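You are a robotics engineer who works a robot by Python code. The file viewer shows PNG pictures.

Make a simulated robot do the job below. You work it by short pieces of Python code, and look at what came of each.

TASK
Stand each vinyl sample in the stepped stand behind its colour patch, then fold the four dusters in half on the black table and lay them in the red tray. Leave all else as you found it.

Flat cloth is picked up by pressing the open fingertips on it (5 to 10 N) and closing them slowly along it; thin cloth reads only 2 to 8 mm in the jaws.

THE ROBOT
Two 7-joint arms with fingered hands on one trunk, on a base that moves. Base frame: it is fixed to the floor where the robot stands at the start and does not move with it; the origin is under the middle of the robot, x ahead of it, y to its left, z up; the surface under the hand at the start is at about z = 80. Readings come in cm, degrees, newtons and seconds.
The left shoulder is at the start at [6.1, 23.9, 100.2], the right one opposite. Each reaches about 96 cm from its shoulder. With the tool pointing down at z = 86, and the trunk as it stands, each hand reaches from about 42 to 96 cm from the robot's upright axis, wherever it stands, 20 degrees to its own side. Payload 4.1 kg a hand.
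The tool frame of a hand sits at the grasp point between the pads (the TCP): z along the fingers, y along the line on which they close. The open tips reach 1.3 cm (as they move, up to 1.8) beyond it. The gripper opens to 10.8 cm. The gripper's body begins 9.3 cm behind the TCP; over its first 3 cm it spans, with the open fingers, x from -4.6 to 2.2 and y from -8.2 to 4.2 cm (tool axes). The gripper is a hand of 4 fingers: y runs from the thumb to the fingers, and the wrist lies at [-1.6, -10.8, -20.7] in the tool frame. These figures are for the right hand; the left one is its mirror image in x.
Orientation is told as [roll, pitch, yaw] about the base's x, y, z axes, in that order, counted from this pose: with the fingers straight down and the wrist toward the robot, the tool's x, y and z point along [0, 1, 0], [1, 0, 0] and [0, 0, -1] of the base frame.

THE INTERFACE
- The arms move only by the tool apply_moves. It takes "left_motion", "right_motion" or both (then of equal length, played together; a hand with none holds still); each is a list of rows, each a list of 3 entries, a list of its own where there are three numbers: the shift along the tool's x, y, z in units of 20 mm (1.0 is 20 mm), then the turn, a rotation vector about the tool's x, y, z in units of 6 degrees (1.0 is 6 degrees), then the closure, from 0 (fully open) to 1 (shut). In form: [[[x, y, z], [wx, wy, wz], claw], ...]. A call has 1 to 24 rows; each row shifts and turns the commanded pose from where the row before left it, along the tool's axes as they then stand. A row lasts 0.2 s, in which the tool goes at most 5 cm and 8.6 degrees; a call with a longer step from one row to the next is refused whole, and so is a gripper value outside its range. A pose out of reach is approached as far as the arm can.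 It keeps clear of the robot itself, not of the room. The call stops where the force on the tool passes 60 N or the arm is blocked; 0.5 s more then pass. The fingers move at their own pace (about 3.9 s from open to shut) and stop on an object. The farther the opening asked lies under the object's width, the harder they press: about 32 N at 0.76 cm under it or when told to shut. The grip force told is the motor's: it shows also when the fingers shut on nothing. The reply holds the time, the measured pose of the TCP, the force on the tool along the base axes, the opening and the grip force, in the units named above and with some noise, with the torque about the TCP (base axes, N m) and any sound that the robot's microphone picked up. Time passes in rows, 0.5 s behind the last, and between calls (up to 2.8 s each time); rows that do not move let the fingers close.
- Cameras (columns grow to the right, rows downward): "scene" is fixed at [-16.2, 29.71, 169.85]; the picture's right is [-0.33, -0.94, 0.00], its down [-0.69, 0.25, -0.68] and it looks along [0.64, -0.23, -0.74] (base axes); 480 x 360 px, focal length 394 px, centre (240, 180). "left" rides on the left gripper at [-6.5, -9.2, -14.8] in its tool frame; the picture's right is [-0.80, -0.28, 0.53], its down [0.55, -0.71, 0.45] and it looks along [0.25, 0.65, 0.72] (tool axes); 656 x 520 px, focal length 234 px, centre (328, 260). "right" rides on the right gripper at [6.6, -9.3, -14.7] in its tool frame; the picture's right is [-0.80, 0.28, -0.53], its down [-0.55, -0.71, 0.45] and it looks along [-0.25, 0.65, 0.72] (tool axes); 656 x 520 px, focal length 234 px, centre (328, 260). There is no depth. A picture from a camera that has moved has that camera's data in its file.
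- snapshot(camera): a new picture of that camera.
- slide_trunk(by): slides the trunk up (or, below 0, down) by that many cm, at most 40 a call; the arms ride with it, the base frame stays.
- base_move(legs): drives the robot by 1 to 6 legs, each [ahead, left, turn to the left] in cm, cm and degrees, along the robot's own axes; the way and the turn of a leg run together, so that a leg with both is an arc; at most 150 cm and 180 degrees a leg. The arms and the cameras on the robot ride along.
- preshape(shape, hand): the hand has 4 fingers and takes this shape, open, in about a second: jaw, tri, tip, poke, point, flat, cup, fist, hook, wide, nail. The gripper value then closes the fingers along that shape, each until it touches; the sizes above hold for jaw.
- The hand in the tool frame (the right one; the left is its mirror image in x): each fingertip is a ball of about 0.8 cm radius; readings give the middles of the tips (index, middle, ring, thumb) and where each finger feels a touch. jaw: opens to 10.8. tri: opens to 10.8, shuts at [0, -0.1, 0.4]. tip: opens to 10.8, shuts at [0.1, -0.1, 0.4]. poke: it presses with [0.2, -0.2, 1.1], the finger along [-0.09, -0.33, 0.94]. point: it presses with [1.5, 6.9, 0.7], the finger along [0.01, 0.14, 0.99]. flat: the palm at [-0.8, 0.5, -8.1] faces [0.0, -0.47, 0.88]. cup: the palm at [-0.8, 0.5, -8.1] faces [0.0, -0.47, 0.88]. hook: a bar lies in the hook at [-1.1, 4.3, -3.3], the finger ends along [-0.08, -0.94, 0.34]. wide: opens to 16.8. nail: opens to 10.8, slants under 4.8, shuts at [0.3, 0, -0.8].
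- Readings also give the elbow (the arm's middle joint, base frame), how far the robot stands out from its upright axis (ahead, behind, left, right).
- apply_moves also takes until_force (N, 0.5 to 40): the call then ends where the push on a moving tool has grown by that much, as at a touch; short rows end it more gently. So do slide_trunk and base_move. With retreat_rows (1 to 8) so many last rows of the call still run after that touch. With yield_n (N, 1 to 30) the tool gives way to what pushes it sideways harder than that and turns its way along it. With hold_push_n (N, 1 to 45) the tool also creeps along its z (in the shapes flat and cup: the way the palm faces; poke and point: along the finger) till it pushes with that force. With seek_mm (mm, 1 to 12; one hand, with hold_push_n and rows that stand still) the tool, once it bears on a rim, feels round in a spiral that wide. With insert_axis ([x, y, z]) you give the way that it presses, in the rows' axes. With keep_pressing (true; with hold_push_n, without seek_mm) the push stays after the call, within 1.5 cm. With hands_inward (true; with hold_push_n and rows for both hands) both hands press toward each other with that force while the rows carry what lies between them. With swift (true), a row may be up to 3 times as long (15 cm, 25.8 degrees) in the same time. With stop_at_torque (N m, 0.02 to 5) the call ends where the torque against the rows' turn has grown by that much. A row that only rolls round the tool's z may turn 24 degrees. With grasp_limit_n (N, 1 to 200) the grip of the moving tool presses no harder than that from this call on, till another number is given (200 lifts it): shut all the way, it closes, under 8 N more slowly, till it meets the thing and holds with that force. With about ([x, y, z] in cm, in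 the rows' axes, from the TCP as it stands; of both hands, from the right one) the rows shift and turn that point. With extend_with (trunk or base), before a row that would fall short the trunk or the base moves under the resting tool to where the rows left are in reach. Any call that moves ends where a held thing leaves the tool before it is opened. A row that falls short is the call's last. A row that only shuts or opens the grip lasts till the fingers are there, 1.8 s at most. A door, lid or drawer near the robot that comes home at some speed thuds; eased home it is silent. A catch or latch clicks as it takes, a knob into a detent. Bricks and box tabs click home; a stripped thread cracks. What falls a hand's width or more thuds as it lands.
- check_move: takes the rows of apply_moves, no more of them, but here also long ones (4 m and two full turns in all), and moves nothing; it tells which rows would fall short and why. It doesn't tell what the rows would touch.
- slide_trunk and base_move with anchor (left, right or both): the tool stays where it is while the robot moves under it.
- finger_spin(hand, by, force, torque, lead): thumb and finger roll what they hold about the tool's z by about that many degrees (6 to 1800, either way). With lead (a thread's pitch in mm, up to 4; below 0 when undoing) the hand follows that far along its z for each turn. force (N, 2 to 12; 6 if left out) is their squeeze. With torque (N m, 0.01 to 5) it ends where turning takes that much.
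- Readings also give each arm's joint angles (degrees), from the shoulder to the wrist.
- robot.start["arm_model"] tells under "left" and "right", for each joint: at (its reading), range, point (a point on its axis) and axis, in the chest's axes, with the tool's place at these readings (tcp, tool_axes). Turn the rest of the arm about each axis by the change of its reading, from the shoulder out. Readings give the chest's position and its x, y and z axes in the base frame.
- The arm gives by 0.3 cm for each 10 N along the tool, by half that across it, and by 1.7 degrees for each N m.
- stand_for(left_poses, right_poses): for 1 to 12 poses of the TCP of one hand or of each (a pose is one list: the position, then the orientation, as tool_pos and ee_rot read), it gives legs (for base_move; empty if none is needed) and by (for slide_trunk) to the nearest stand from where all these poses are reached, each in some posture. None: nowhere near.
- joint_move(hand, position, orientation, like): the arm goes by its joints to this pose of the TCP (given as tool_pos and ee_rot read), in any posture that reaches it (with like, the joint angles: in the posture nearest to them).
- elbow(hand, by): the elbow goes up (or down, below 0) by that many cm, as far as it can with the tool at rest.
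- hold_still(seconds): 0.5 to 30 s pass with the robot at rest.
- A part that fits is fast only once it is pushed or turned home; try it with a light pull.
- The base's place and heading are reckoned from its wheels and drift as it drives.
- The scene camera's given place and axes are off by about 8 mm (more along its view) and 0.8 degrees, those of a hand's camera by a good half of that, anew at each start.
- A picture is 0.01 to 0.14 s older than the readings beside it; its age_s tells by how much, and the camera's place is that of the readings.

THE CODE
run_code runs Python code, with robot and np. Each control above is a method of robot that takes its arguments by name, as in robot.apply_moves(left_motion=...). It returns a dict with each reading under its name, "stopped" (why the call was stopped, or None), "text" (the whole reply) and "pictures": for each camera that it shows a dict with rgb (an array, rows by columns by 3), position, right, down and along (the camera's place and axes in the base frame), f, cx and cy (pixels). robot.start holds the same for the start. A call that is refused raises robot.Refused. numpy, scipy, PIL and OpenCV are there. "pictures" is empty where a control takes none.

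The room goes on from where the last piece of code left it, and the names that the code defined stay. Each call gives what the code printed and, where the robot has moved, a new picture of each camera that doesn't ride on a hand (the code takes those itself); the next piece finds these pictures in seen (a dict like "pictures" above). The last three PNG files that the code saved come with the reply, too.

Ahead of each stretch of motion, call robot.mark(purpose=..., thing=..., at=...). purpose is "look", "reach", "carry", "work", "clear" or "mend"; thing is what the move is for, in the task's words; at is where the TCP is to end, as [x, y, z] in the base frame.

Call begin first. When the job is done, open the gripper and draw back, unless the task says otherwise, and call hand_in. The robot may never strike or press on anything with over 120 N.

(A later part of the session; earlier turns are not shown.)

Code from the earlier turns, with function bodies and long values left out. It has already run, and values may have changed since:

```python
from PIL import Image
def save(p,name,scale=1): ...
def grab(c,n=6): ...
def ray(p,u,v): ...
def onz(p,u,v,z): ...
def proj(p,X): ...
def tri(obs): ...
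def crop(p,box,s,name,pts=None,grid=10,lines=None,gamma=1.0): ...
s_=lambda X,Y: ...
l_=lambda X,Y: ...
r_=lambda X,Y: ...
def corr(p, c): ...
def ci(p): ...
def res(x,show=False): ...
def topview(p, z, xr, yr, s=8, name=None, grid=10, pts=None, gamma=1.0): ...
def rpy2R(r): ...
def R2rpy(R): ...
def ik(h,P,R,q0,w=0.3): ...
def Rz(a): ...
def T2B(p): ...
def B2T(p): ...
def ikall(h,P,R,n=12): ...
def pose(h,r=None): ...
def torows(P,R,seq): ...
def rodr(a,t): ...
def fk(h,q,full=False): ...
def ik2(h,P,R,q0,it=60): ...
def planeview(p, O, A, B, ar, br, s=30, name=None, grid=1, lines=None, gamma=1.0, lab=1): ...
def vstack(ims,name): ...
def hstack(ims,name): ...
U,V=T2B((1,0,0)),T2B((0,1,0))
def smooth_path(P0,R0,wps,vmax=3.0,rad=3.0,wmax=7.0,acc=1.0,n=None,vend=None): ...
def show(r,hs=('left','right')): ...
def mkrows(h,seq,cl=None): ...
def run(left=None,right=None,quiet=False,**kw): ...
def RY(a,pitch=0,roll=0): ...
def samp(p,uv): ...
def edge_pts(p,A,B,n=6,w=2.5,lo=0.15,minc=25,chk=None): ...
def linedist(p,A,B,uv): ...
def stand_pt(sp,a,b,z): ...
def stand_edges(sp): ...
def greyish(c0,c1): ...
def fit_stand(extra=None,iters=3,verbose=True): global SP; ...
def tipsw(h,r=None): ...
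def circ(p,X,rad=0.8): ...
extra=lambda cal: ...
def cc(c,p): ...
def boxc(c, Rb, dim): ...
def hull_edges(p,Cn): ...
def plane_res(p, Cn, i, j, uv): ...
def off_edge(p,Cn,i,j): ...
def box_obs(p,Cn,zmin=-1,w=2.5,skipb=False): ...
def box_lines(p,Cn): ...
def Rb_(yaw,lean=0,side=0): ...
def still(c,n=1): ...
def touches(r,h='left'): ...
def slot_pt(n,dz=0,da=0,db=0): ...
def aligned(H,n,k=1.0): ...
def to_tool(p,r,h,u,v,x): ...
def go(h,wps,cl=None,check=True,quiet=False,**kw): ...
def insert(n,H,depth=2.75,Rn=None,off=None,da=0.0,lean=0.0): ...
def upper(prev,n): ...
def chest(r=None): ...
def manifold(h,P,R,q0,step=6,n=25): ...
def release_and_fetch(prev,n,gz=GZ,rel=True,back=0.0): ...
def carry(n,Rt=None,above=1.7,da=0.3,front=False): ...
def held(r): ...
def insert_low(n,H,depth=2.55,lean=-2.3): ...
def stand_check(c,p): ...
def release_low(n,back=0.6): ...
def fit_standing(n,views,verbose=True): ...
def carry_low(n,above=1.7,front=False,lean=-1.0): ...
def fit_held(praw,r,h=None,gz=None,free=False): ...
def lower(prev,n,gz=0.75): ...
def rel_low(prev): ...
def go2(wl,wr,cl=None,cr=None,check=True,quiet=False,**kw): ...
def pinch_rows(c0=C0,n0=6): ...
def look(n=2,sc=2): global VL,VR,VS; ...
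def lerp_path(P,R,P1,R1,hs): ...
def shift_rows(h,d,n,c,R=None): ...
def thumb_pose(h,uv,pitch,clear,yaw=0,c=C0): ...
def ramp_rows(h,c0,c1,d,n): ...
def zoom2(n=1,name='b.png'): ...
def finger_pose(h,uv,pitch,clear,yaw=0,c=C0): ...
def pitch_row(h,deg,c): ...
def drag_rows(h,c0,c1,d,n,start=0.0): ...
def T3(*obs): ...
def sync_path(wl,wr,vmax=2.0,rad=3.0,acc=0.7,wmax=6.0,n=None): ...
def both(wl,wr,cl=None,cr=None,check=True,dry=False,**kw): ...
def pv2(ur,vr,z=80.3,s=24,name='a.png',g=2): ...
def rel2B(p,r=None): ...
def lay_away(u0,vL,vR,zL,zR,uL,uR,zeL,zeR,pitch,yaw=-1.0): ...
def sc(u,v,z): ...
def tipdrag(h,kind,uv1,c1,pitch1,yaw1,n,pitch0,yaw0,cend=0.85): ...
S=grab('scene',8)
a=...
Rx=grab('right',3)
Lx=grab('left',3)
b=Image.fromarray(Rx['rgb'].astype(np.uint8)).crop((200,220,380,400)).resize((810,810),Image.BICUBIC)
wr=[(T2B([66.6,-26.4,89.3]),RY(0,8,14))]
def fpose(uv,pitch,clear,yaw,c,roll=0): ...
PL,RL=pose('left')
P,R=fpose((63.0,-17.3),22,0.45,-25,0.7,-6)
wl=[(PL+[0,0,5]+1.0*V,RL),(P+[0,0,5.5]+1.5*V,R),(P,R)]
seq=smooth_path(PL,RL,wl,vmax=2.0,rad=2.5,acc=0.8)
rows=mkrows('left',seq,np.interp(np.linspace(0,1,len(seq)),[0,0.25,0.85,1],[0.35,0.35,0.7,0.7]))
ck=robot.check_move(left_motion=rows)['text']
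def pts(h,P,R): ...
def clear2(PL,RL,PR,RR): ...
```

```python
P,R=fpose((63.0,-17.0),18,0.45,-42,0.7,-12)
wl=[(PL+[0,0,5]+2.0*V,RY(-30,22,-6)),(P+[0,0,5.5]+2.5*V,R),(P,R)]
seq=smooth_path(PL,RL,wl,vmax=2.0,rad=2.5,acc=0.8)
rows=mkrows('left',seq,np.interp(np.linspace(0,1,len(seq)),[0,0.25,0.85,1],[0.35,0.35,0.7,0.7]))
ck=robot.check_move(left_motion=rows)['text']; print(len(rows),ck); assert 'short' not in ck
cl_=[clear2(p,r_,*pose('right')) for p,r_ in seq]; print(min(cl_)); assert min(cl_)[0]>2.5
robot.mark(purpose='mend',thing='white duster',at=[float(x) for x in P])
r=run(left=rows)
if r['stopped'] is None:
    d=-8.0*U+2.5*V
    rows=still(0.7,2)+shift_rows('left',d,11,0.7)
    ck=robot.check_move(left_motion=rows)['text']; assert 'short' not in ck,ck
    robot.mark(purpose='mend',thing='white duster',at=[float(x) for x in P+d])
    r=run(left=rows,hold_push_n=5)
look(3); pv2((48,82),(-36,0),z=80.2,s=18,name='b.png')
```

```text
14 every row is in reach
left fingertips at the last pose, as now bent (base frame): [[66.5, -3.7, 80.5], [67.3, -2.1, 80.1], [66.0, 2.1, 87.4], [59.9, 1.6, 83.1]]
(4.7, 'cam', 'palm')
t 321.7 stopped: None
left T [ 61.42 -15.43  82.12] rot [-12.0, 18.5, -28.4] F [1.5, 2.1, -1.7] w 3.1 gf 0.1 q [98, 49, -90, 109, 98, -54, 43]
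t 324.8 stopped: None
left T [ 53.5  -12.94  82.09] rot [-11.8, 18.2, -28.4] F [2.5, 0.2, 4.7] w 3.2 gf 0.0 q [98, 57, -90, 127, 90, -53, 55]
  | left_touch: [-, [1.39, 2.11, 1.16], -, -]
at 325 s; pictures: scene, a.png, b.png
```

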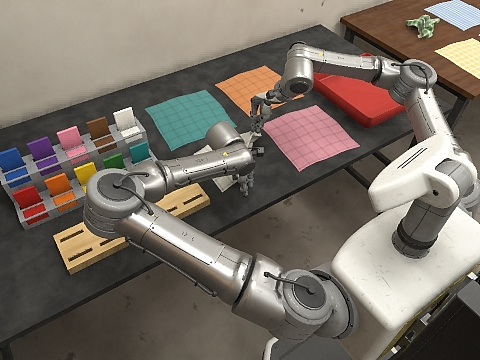

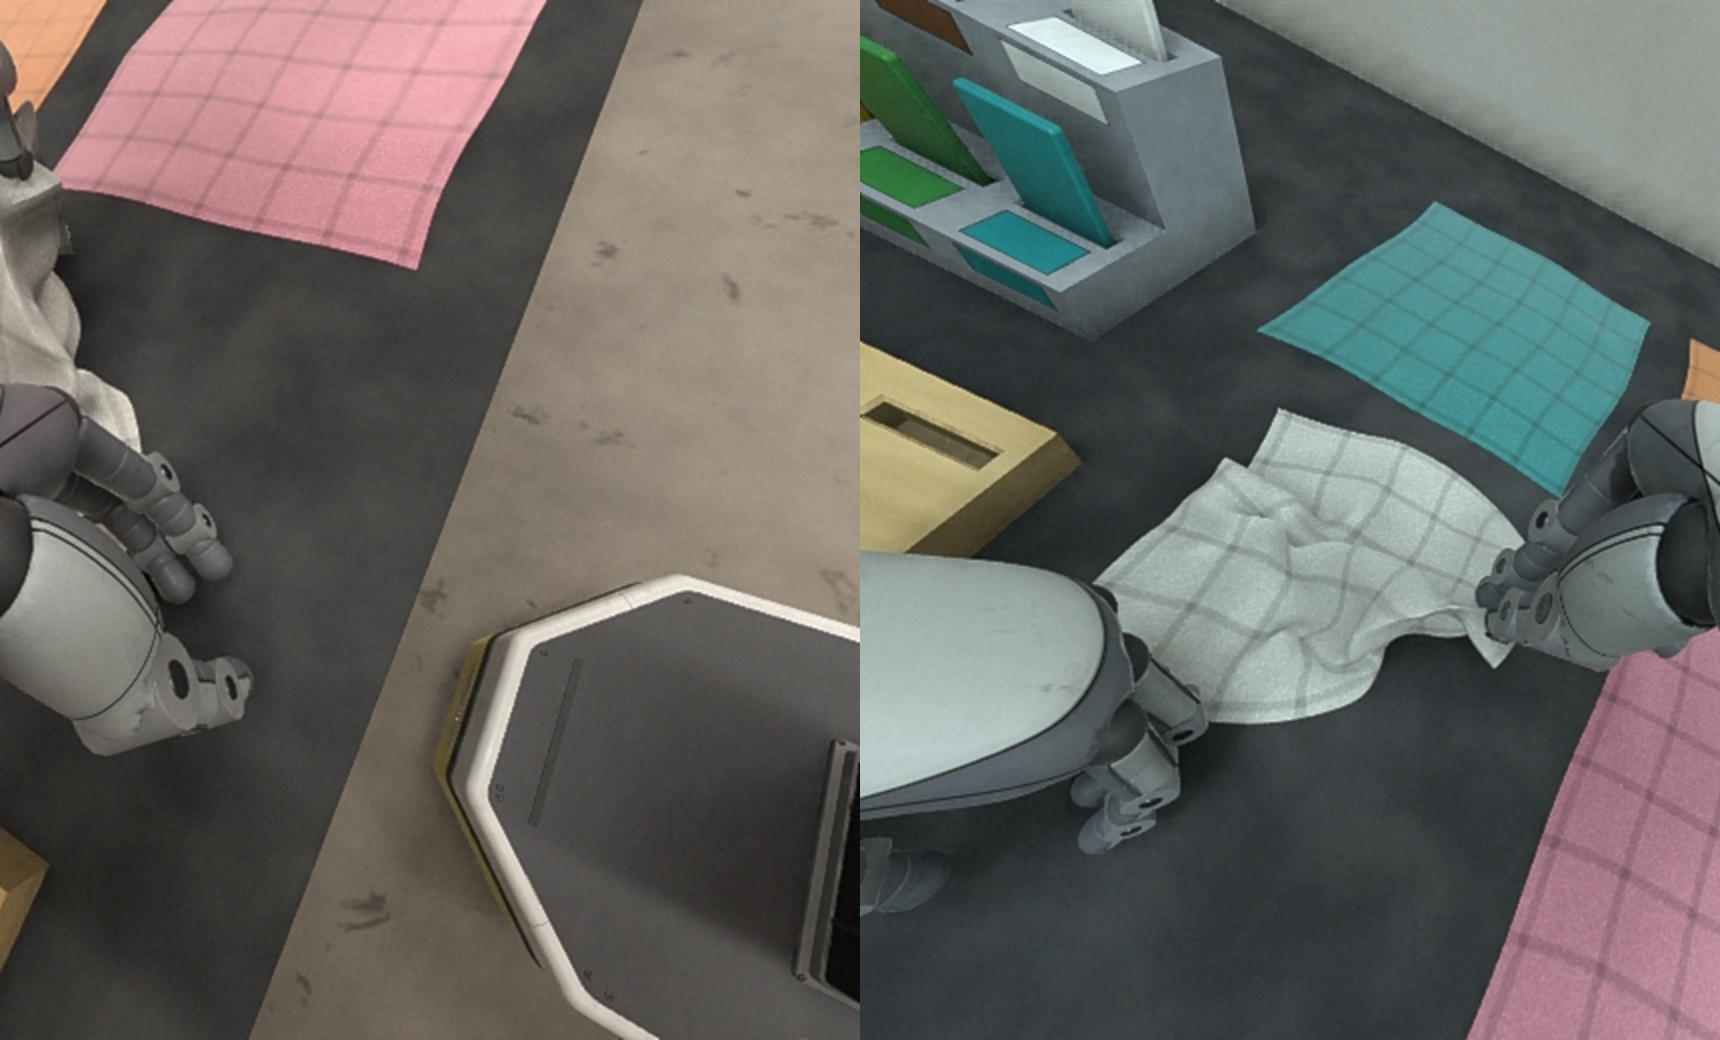

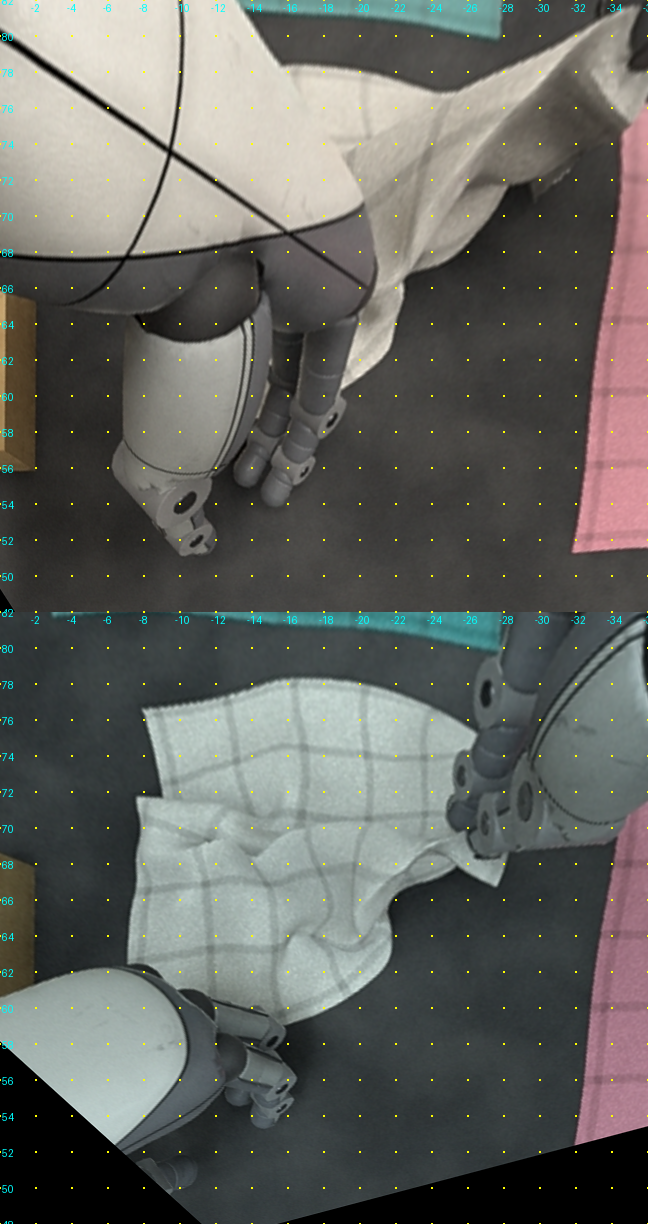

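```python
PL,RL=pose('left')
P=T2B([70.8,-9.2,85.3]);R=RY(0,0)
wl=[(PL+[0,0,4.5]+1.5*U+1*V,RY(-36,15,-10)),(T2B([66,-8.7,88]),RY(-12,4,-3)),(P,R)]
seq=smooth_path(PL,RL,wl,vmax=2.2,rad=3,acc=0.8)
rows=mkrows('left',seq,np.interp(np.linspace(0,1,len(seq)),[0,0.2,0.7,1],[0.7,0.7,0.45,0.45]))
ck=robot.check_move(left_motion=rows)['text']; assert 'short' not in ck
cl_=[clear2(p,r_,*pose('right')) for p,r_ in seq]; print(min(cl_)); assert min(cl_)[0]>2.0
robot.mark(purpose='reach',thing='white duster',at=[float(x) for x in P])
r=run(left=rows)
look(3); pv2((54,80),(-26,-2),z=80.4,s=26,name='b.png',g=1)
```

```text
(4.6, 'cam', 'cam')
t 327.9 stopped: None
left T [70.74 -9.22 85.04] rot [-0.1, 0.2, 13.0] F [-0.1, 0.5, -1.0] w 5.81 gf 0.0 q [100, 52, -96, 113, 61, -66, 93]
at 328 s; pictures: scene, a.png, b.png
```

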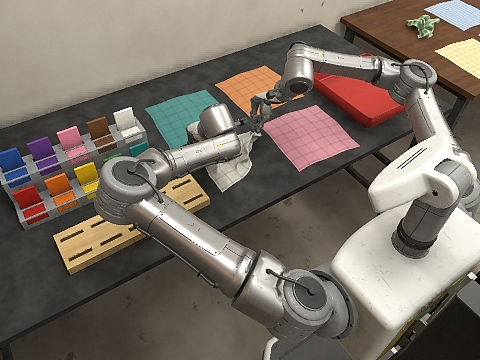

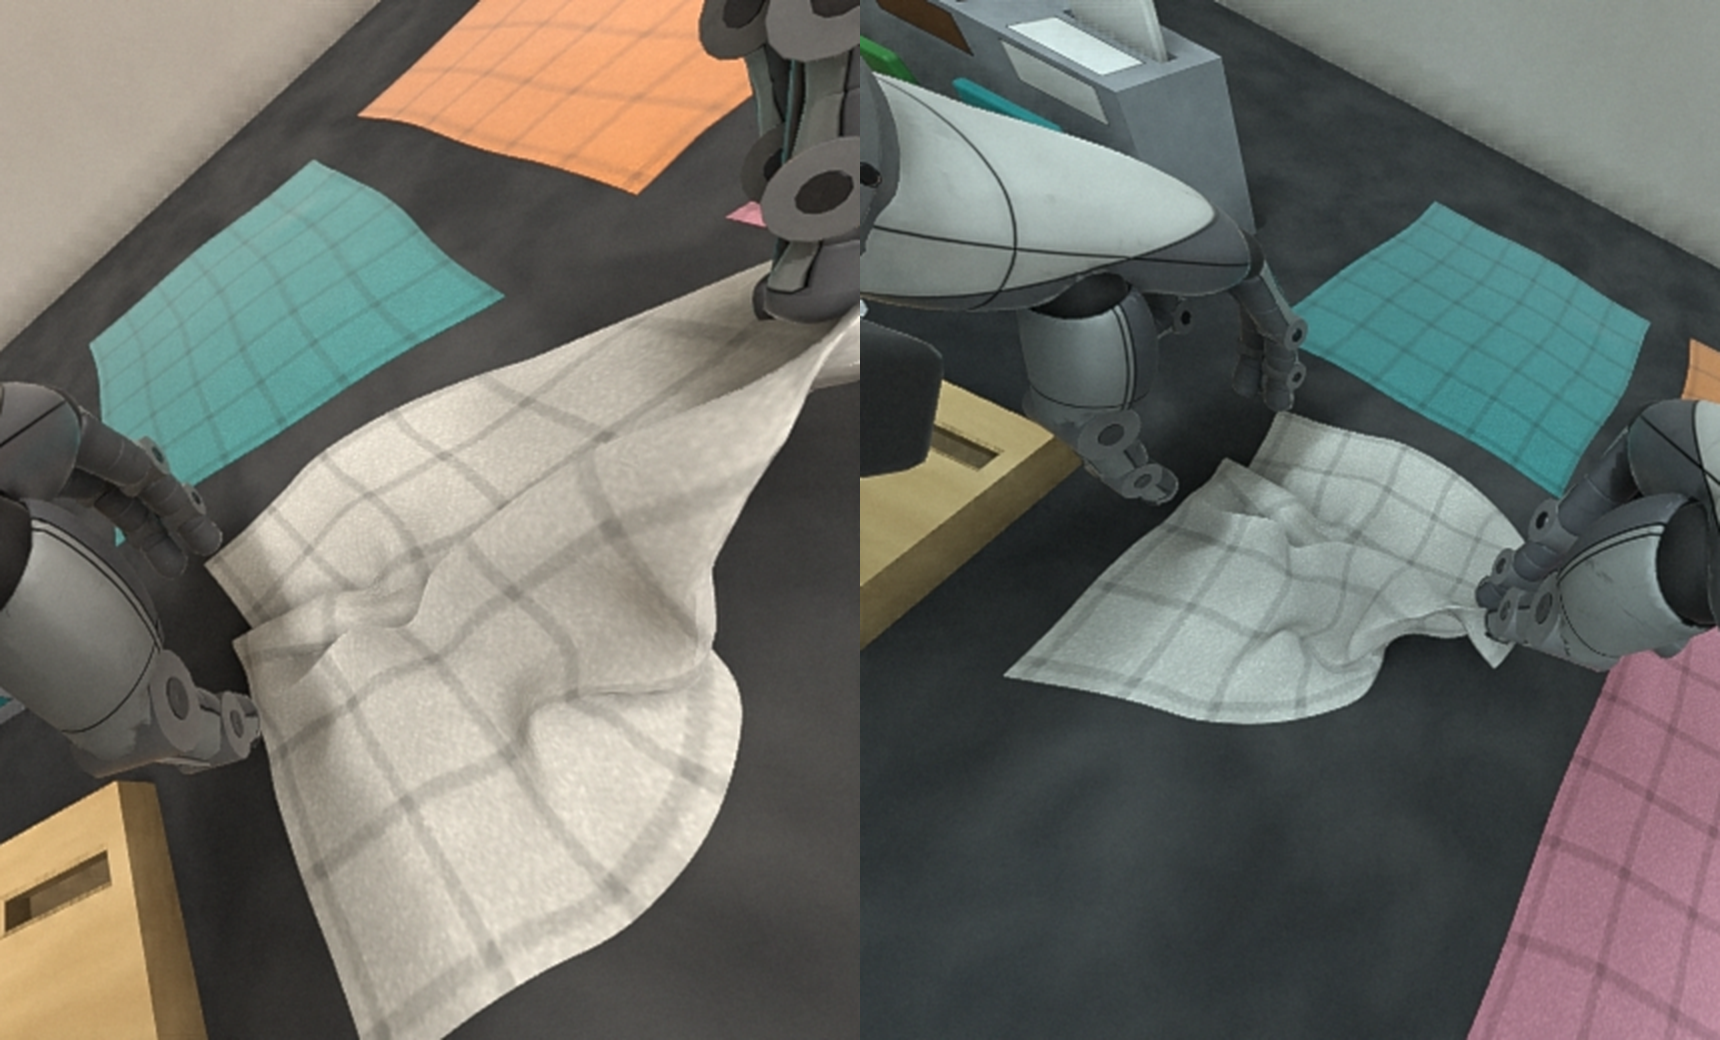

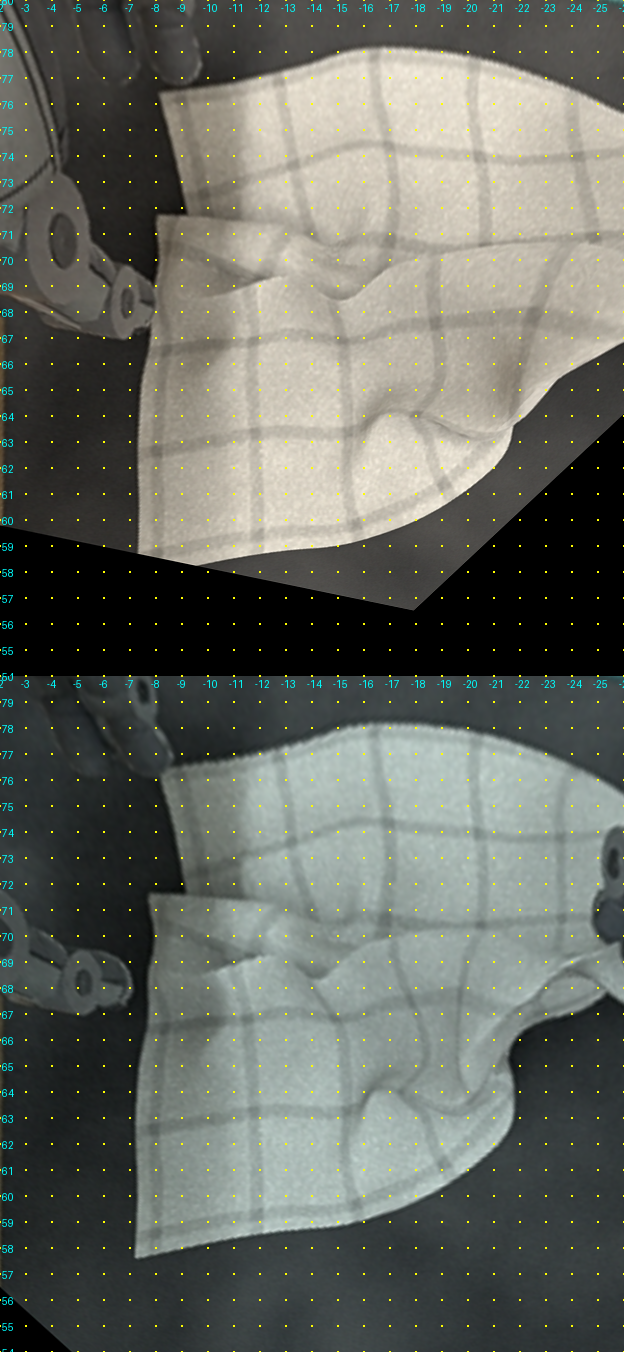

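```python
PL,RL=pose('left')
P,R=fpose((60.3,-10.0),12,0.5,-12,0.6,0)
print(np.round(B2T(P),2))
wl=[(T2B([62,-9.4,85.5]),RY(-8,8)),(P,R)]
wr=[(T2B([64.2,-25.9,87.6]),RY(0,6,14)),(T2B([63,-25.6,86.6]),RY(0,5,14))]
a,b=sync_path(wl,wr,vmax=1.8,rad=2.5,acc=0.7)
print(min(clear2(*x,*y) for x,y in zip(a,b)))
robot.mark(purpose='mend',thing='white duster',at=[float(x) for x in P])
r=both(wl,wr,([0,0.7,1],[0.45,0.6,0.6]),1.0,vmax=1.8,rad=2.5,acc=0.7)
if r['stopped'] is None:
    d=-6.6*U+0.8*V
    rows=still(0.6,2)+shift_rows('left',d,10,0.6)
    ck=robot.check_move(left_motion=rows)['text']; assert 'short' not in ck,ck
    robot.mark(purpose='mend',thing='white duster',at=[float(x) for x in P+d])
    r=run(left=rows,hold_push_n=6)
look(3); pv2((48,80),(-28,-2),z=80.3,s=20,name='b.png',g=1)
```

```text
[57.57 -9.42 82.3 ]
(3.7, 'cam', 'cam')
t 331.3 stopped: None
left T [57.54 -9.46 82.34] rot [0.0, 12.1, 1.5] F [-0.3, 1.3, -1.1] w 4.22 gf 0.1 q [100, 57, -95, 130, 70, -66, 89]
right T [ 62.94 -25.62  86.62] rot [13.9, 4.8, 13.1] F [0.1, -1.4, -0.5] w 0.0 gf 15.0 q [83, 58, -64, 105, -107, 72, -108]
t 334.2 stopped: None
left T [50.81 -8.6  81.83] rot [0.2, 12.0, 1.6] F [-1.0, 1.6, -0.6] w 4.32 gf 0.1 q [99, 60, -94, 143, 66, -71, 98]
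  | left_touch: [[-1.11, 2.94, 1.37], [1.39, 2.87, 1.32], -, -]
at 334 s; pictures: scene, a.png, b.png
```

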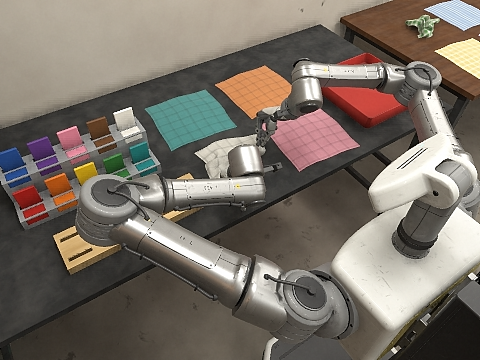

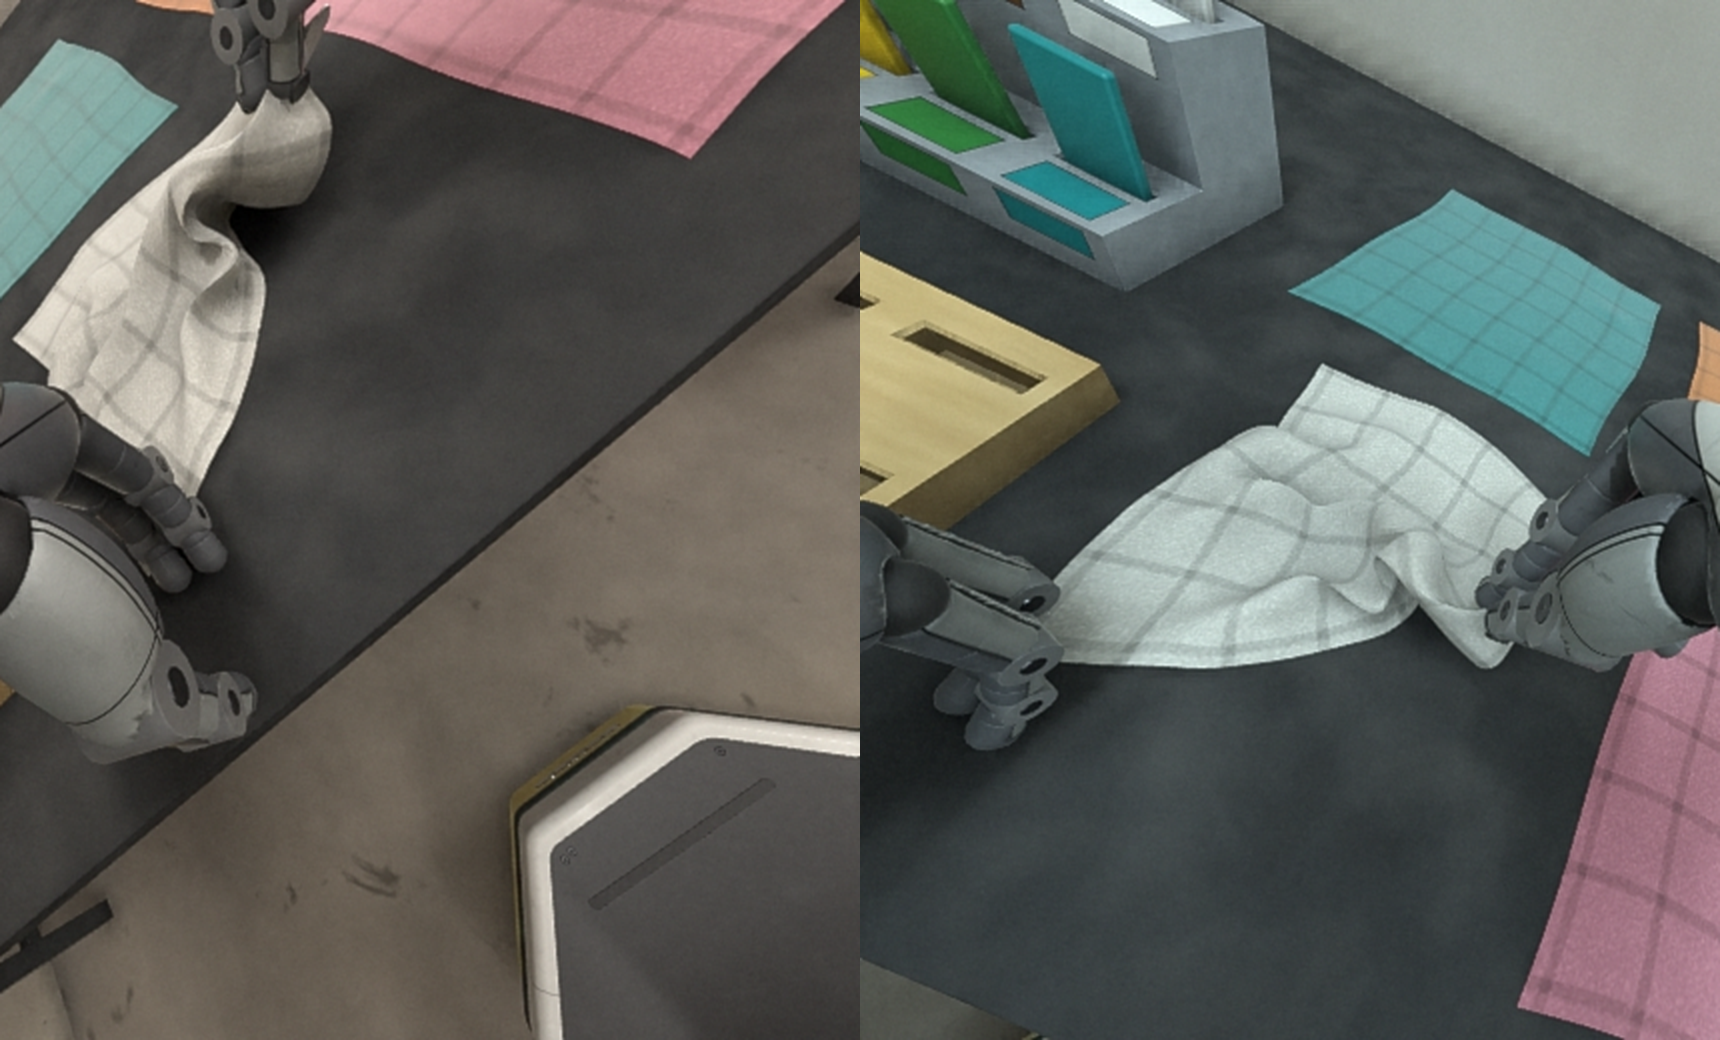

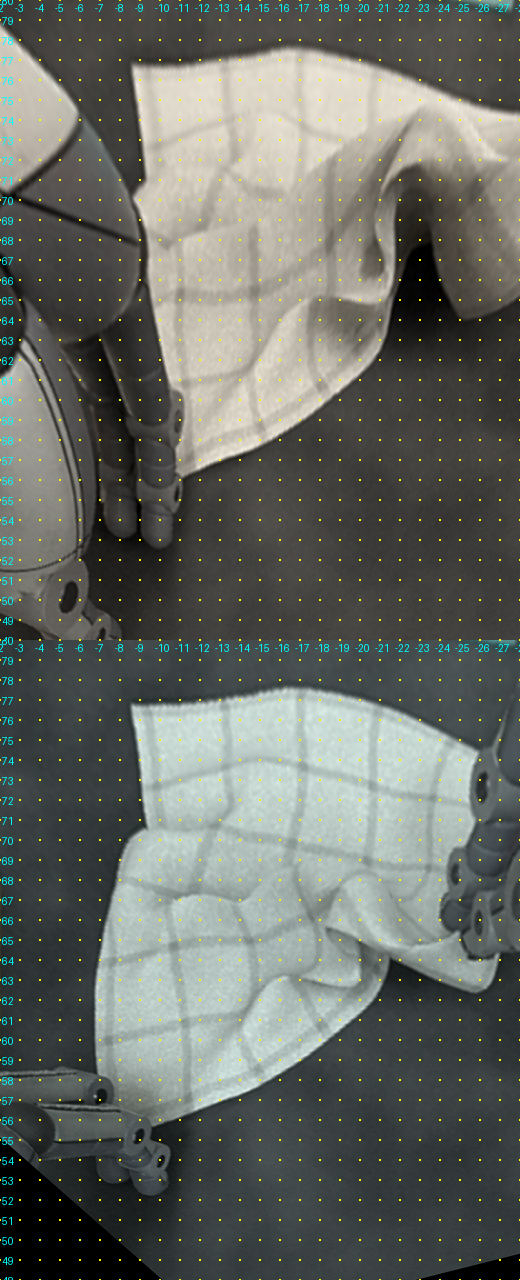

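```python
PL,RL=pose('left')
R=RY(-4,0);P=T2B([68.6,-10.25,81.55])
wl=[(PL+[0,0,4]+2.0*U,RY(-10,9)),(P+[0,0,4.2]-1.0*U,R),(P,R)]
seq=smooth_path(PL,RL,wl,vmax=2.2,rad=3,acc=0.8)
rows=mkrows('left',seq,np.interp(np.linspace(0,1,len(seq)),[0,0.2,0.7,1],[0.6,0.6,0.4,0.4]))
ck=robot.check_move(left_motion=rows)['text']; assert 'short' not in ck,ck
cl_=[clear2(p,r_,*pose('right')) for p,r_ in seq]; print(min(cl_)); assert min(cl_)[0]>2.0
robot.mark(purpose='mend',thing='white duster',at=[float(x) for x in P])
r=run(left=rows)
if r['stopped'] is None:
    rows=still(0.4,5)+ramp_rows('left',0.4,0.06,1.8*(R@[0,1,0]),8)+still(0.06,1)
    r=run(left=rows,hold_push_n=9)
print(r['left_fingertips'])
look(3); pv2((48,82),(-28,-2),z=80.3,s=20,name='b.png',g=1)
```

```text
(2.0, 'cam', 'cam')
Traceback (most recent call last):
  File "code99", line 7, in <module>
    cl_=[clear2(p,r_,*pose('right')) for p,r_ in seq]; print(min(cl_)); assert min(cl_)[0]>2.0
                                                                               ^^^^^^^^^^^^^^^
AssertionError
at 334 s; pictures: scene
```

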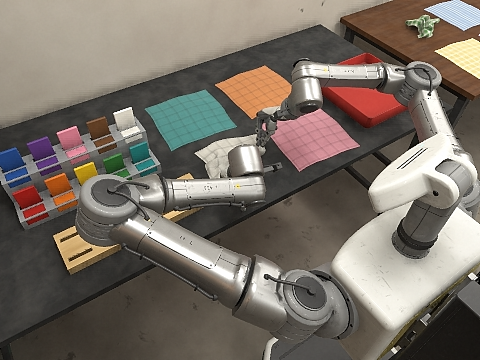

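```python
wr=[(T2B([63.6,-26.2,86.8]),RY(0,5,15)),(T2B([65.2,-27.2,87.3]),RY(0,4,16)),(T2B([65.5,-27.3,87.3]),RY(0,4,16))]
a,b=sync_path(wl,wr,vmax=2.2,rad=3,acc=0.8)
m=min(clear2(*x,*y) for x,y in zip(a,b)); print(m); assert m[0]>2.5
robot.mark(purpose='mend',thing='white duster',at=[float(x) for x in P])
r=both(wl,wr,([0,0.2,0.7,1],[0.6,0.6,0.4,0.4]),1.0,vmax=2.2,rad=3,acc=0.8)
if r['stopped'] is None:
    rows=still(0.4,5)+ramp_rows('left',0.4,0.06,1.8*(R@[0,1,0]),8)+still(0.06,1)
    r=run(left=rows,hold_push_n=9)
print(r['left_fingertips'])
look(3); pv2((48,82),(-28,-2),z=80.3,s=20,name='b.png',g=1)
```

```text
(4.1, 'cam', 'cam')
t 337.3 stopped: None
left T [ 68.58 -10.28  81.46] rot [0.1, 0.4, 9.1] F [-0.4, 0.7, -0.9] w 6.37 gf 0.0 q [96, 51, -96, 116, 56, -66, 94]
right T [ 65.45 -27.3   87.34] rot [16.0, 4.4, 13.4] F [-0.9, -1.5, -1.1] w 0.0 gf 15.0 q [82, 59, -63, 101, -105, 69, -113]
t 340.6 stopped: None
left T [ 70.47 -10.47  81.14] rot [0.0, -0.3, 9.2] F [0.5, 1.2, 6.5] w 10.33 gf 0.1 q [95, 50, -96, 113, 55, -65, 92]
  | left_touch: [[-0.85, 5.56, 1.21], -, -, -]
[[-0.87, 5.64, 0.54], [0.87, 6.63, 0.31], [2.73, -0.74, -5.94], [0.72, -5.92, 0.23]]
at 341 s; pictures: scene, a.png, b.png
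```

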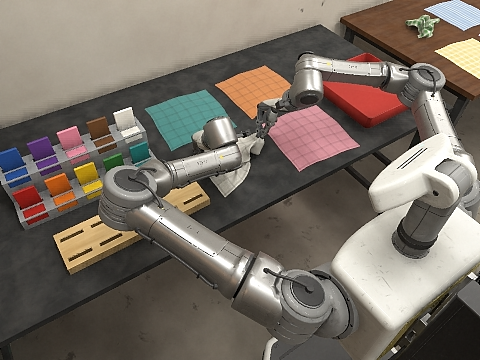

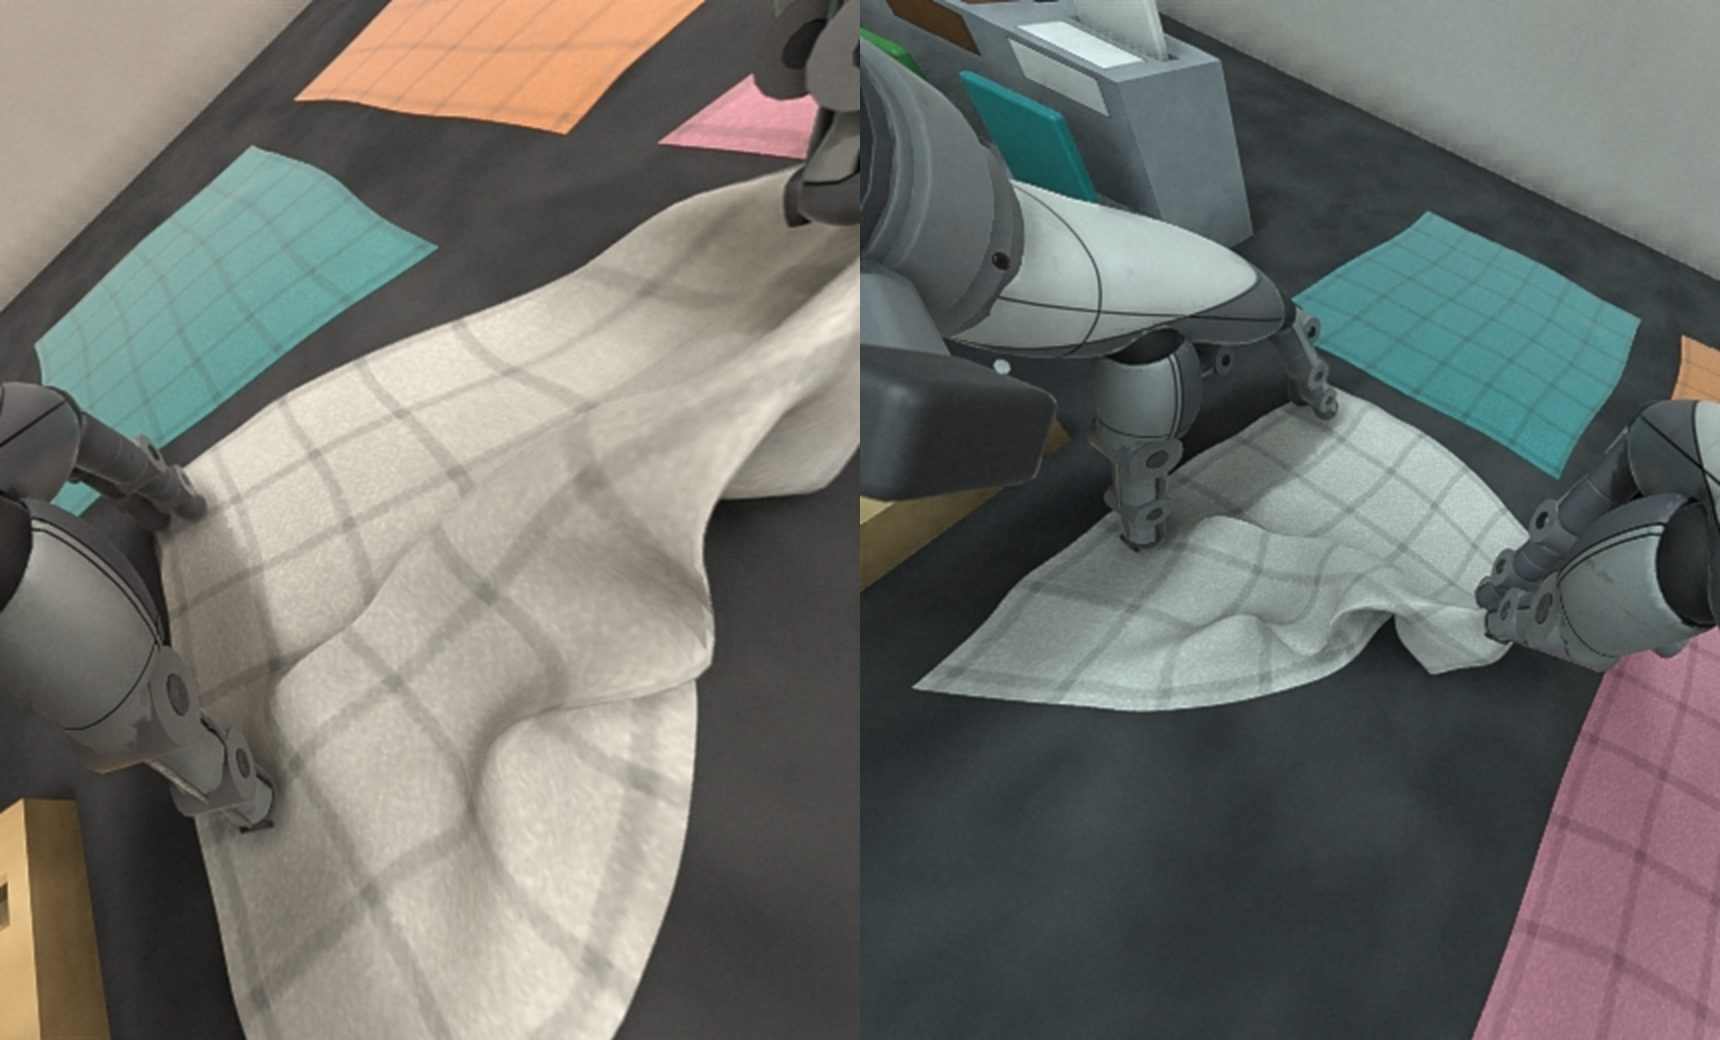

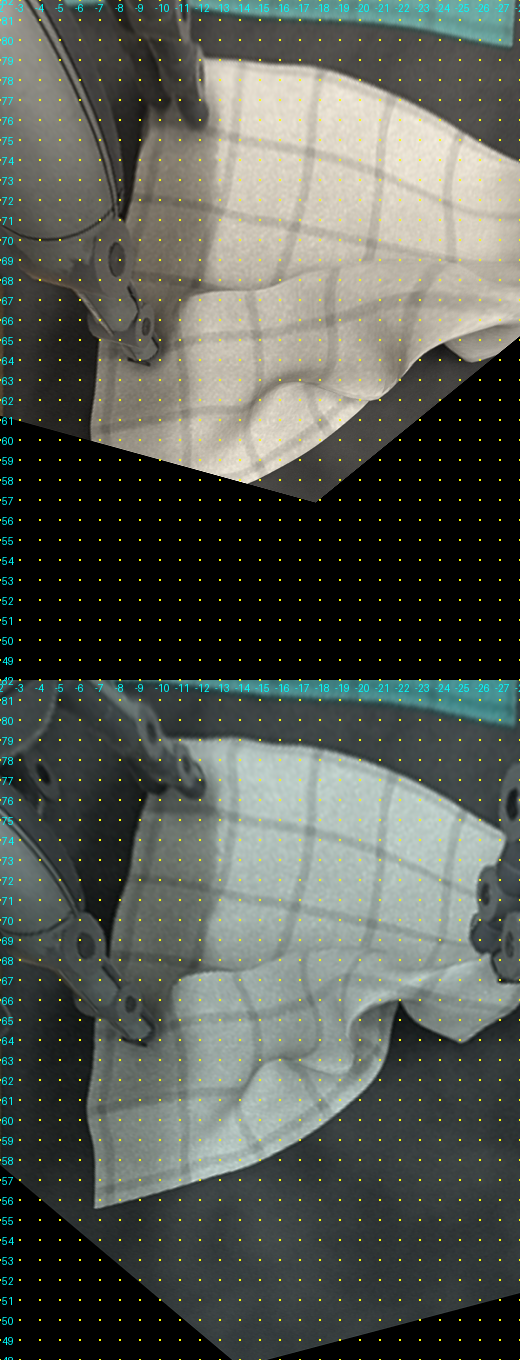

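```python
PL,RL=pose('left')
R=RY(-9,4);P=T2B([68.25,-9.75,81.5])
wl=[(PL+[0,0,1.3]-0.3*U,RY(-5,1)),(P+[0,0,1.2],R),(P,R)]
seq=smooth_path(PL,RL,wl,vmax=1.0,rad=0.8,acc=0.8,n=12)
rows=mkrows('left',seq,np.interp(np.arange(12),[0,1,9.5,11],[0.06,0.08,0.52,0.52]))
robot.mark(purpose='reach',thing='white duster',at=[float(x) for x in P])
r=run(left=rows); print(r['left_fingertips'])
yv=RY(-9,0)@[0,1,0]
if r['stopped'] is None:
    robot.mark(purpose='work',thing='white duster',at=[float(x) for x in P-1.3*yv])
    rows=still(0.52,5)+ramp_rows('left',0.52,0.76,-1.3*yv,8)+still(0.76,1)
    r=run(left=rows,hold_push_n=5,grasp_limit_n=15)
print(r['left_fingertips'])
look(2); zoom2(2)
```

```text
t 344.2 stopped: None
left T [68.31 -9.71 81.51] rot [0.0, 3.5, 4.5] F [2.1, 1.9, 6.5] w 5.02 gf 0.1 q [95, 52, -94, 115, 60, -63, 86]
[[-0.9, 3.4, 0.41], [0.95, 3.23, 0.47], [2.71, -0.8, -6.14], [0.26, -3.14, 0.33]]
t 347.5 stopped: None
left T [67.04 -9.53 81.52] rot [-0.1, 3.6, 4.4] F [-0.5, 2.3, 5.3] w 3.96 gf 12.7 q [95, 54, -94, 118, 60, -64, 87]
[[-0.95, 4.42, 0.44], [0.91, 1.9, 0.34], [2.67, -0.8, -5.93], [0.15, -2.16, 0.27]]
at 348 s; pictures: scene, a.png, b.png
```

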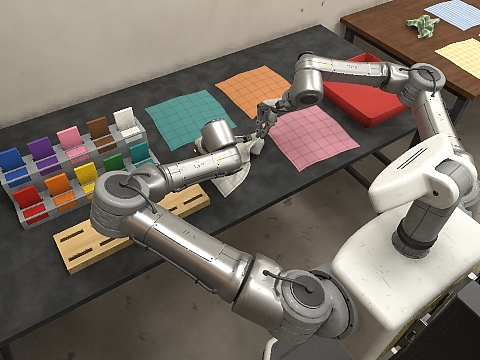

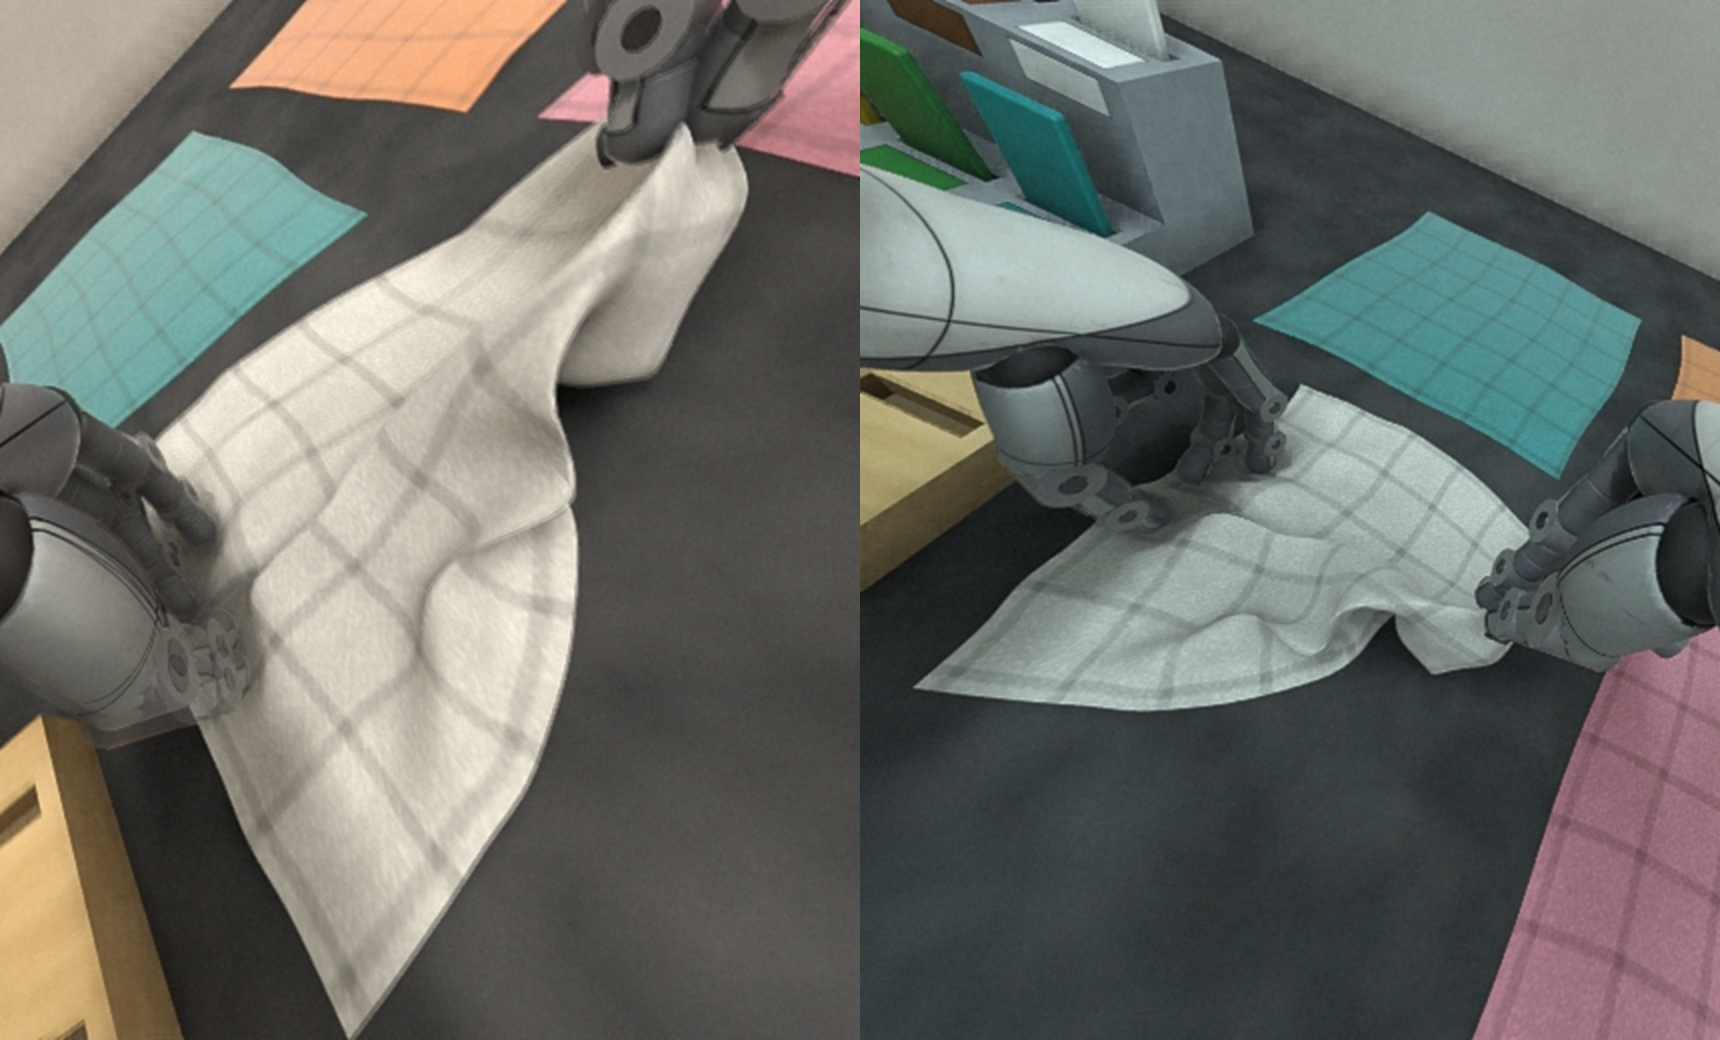

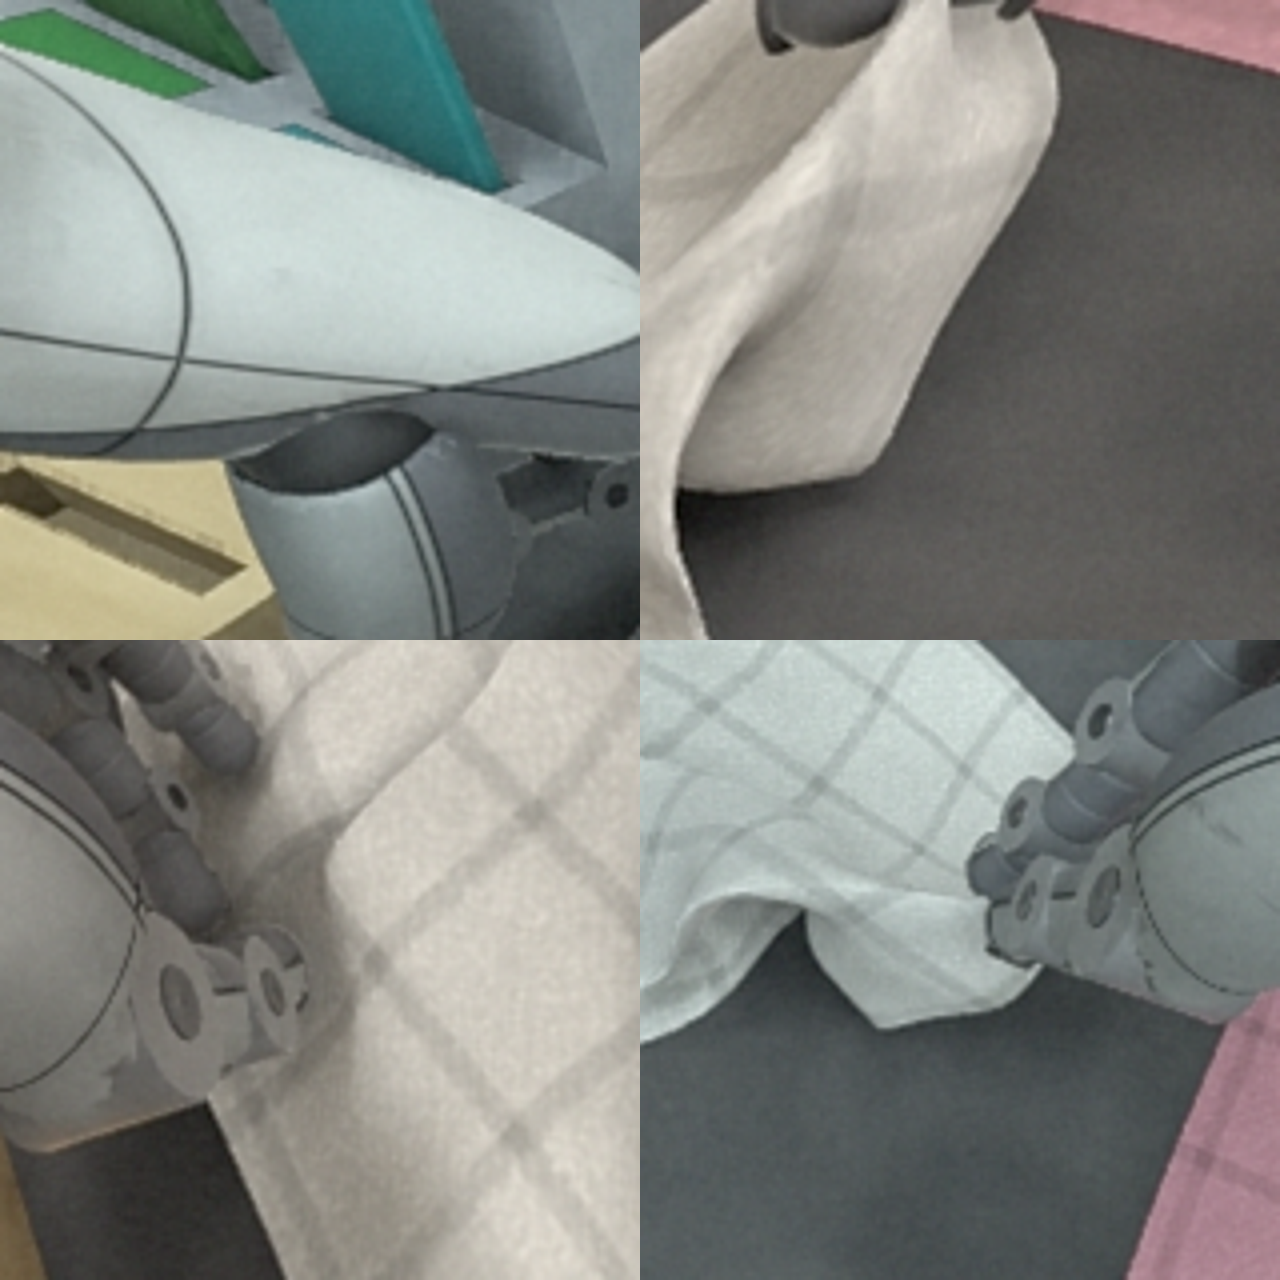

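```python
s=robot.snapshot(camera='left'); print(s['text'][:1500])
look(2)
Image.fromarray((255*(np.clip(VR['rgb'],0,255)/255)**.75).astype(np.uint8)).crop((80,160,260,340)).resize((900,900),Image.BICUBIC).save('b.png')
```

```text
taken
at 348 s; pictures: a.png, b.png
```

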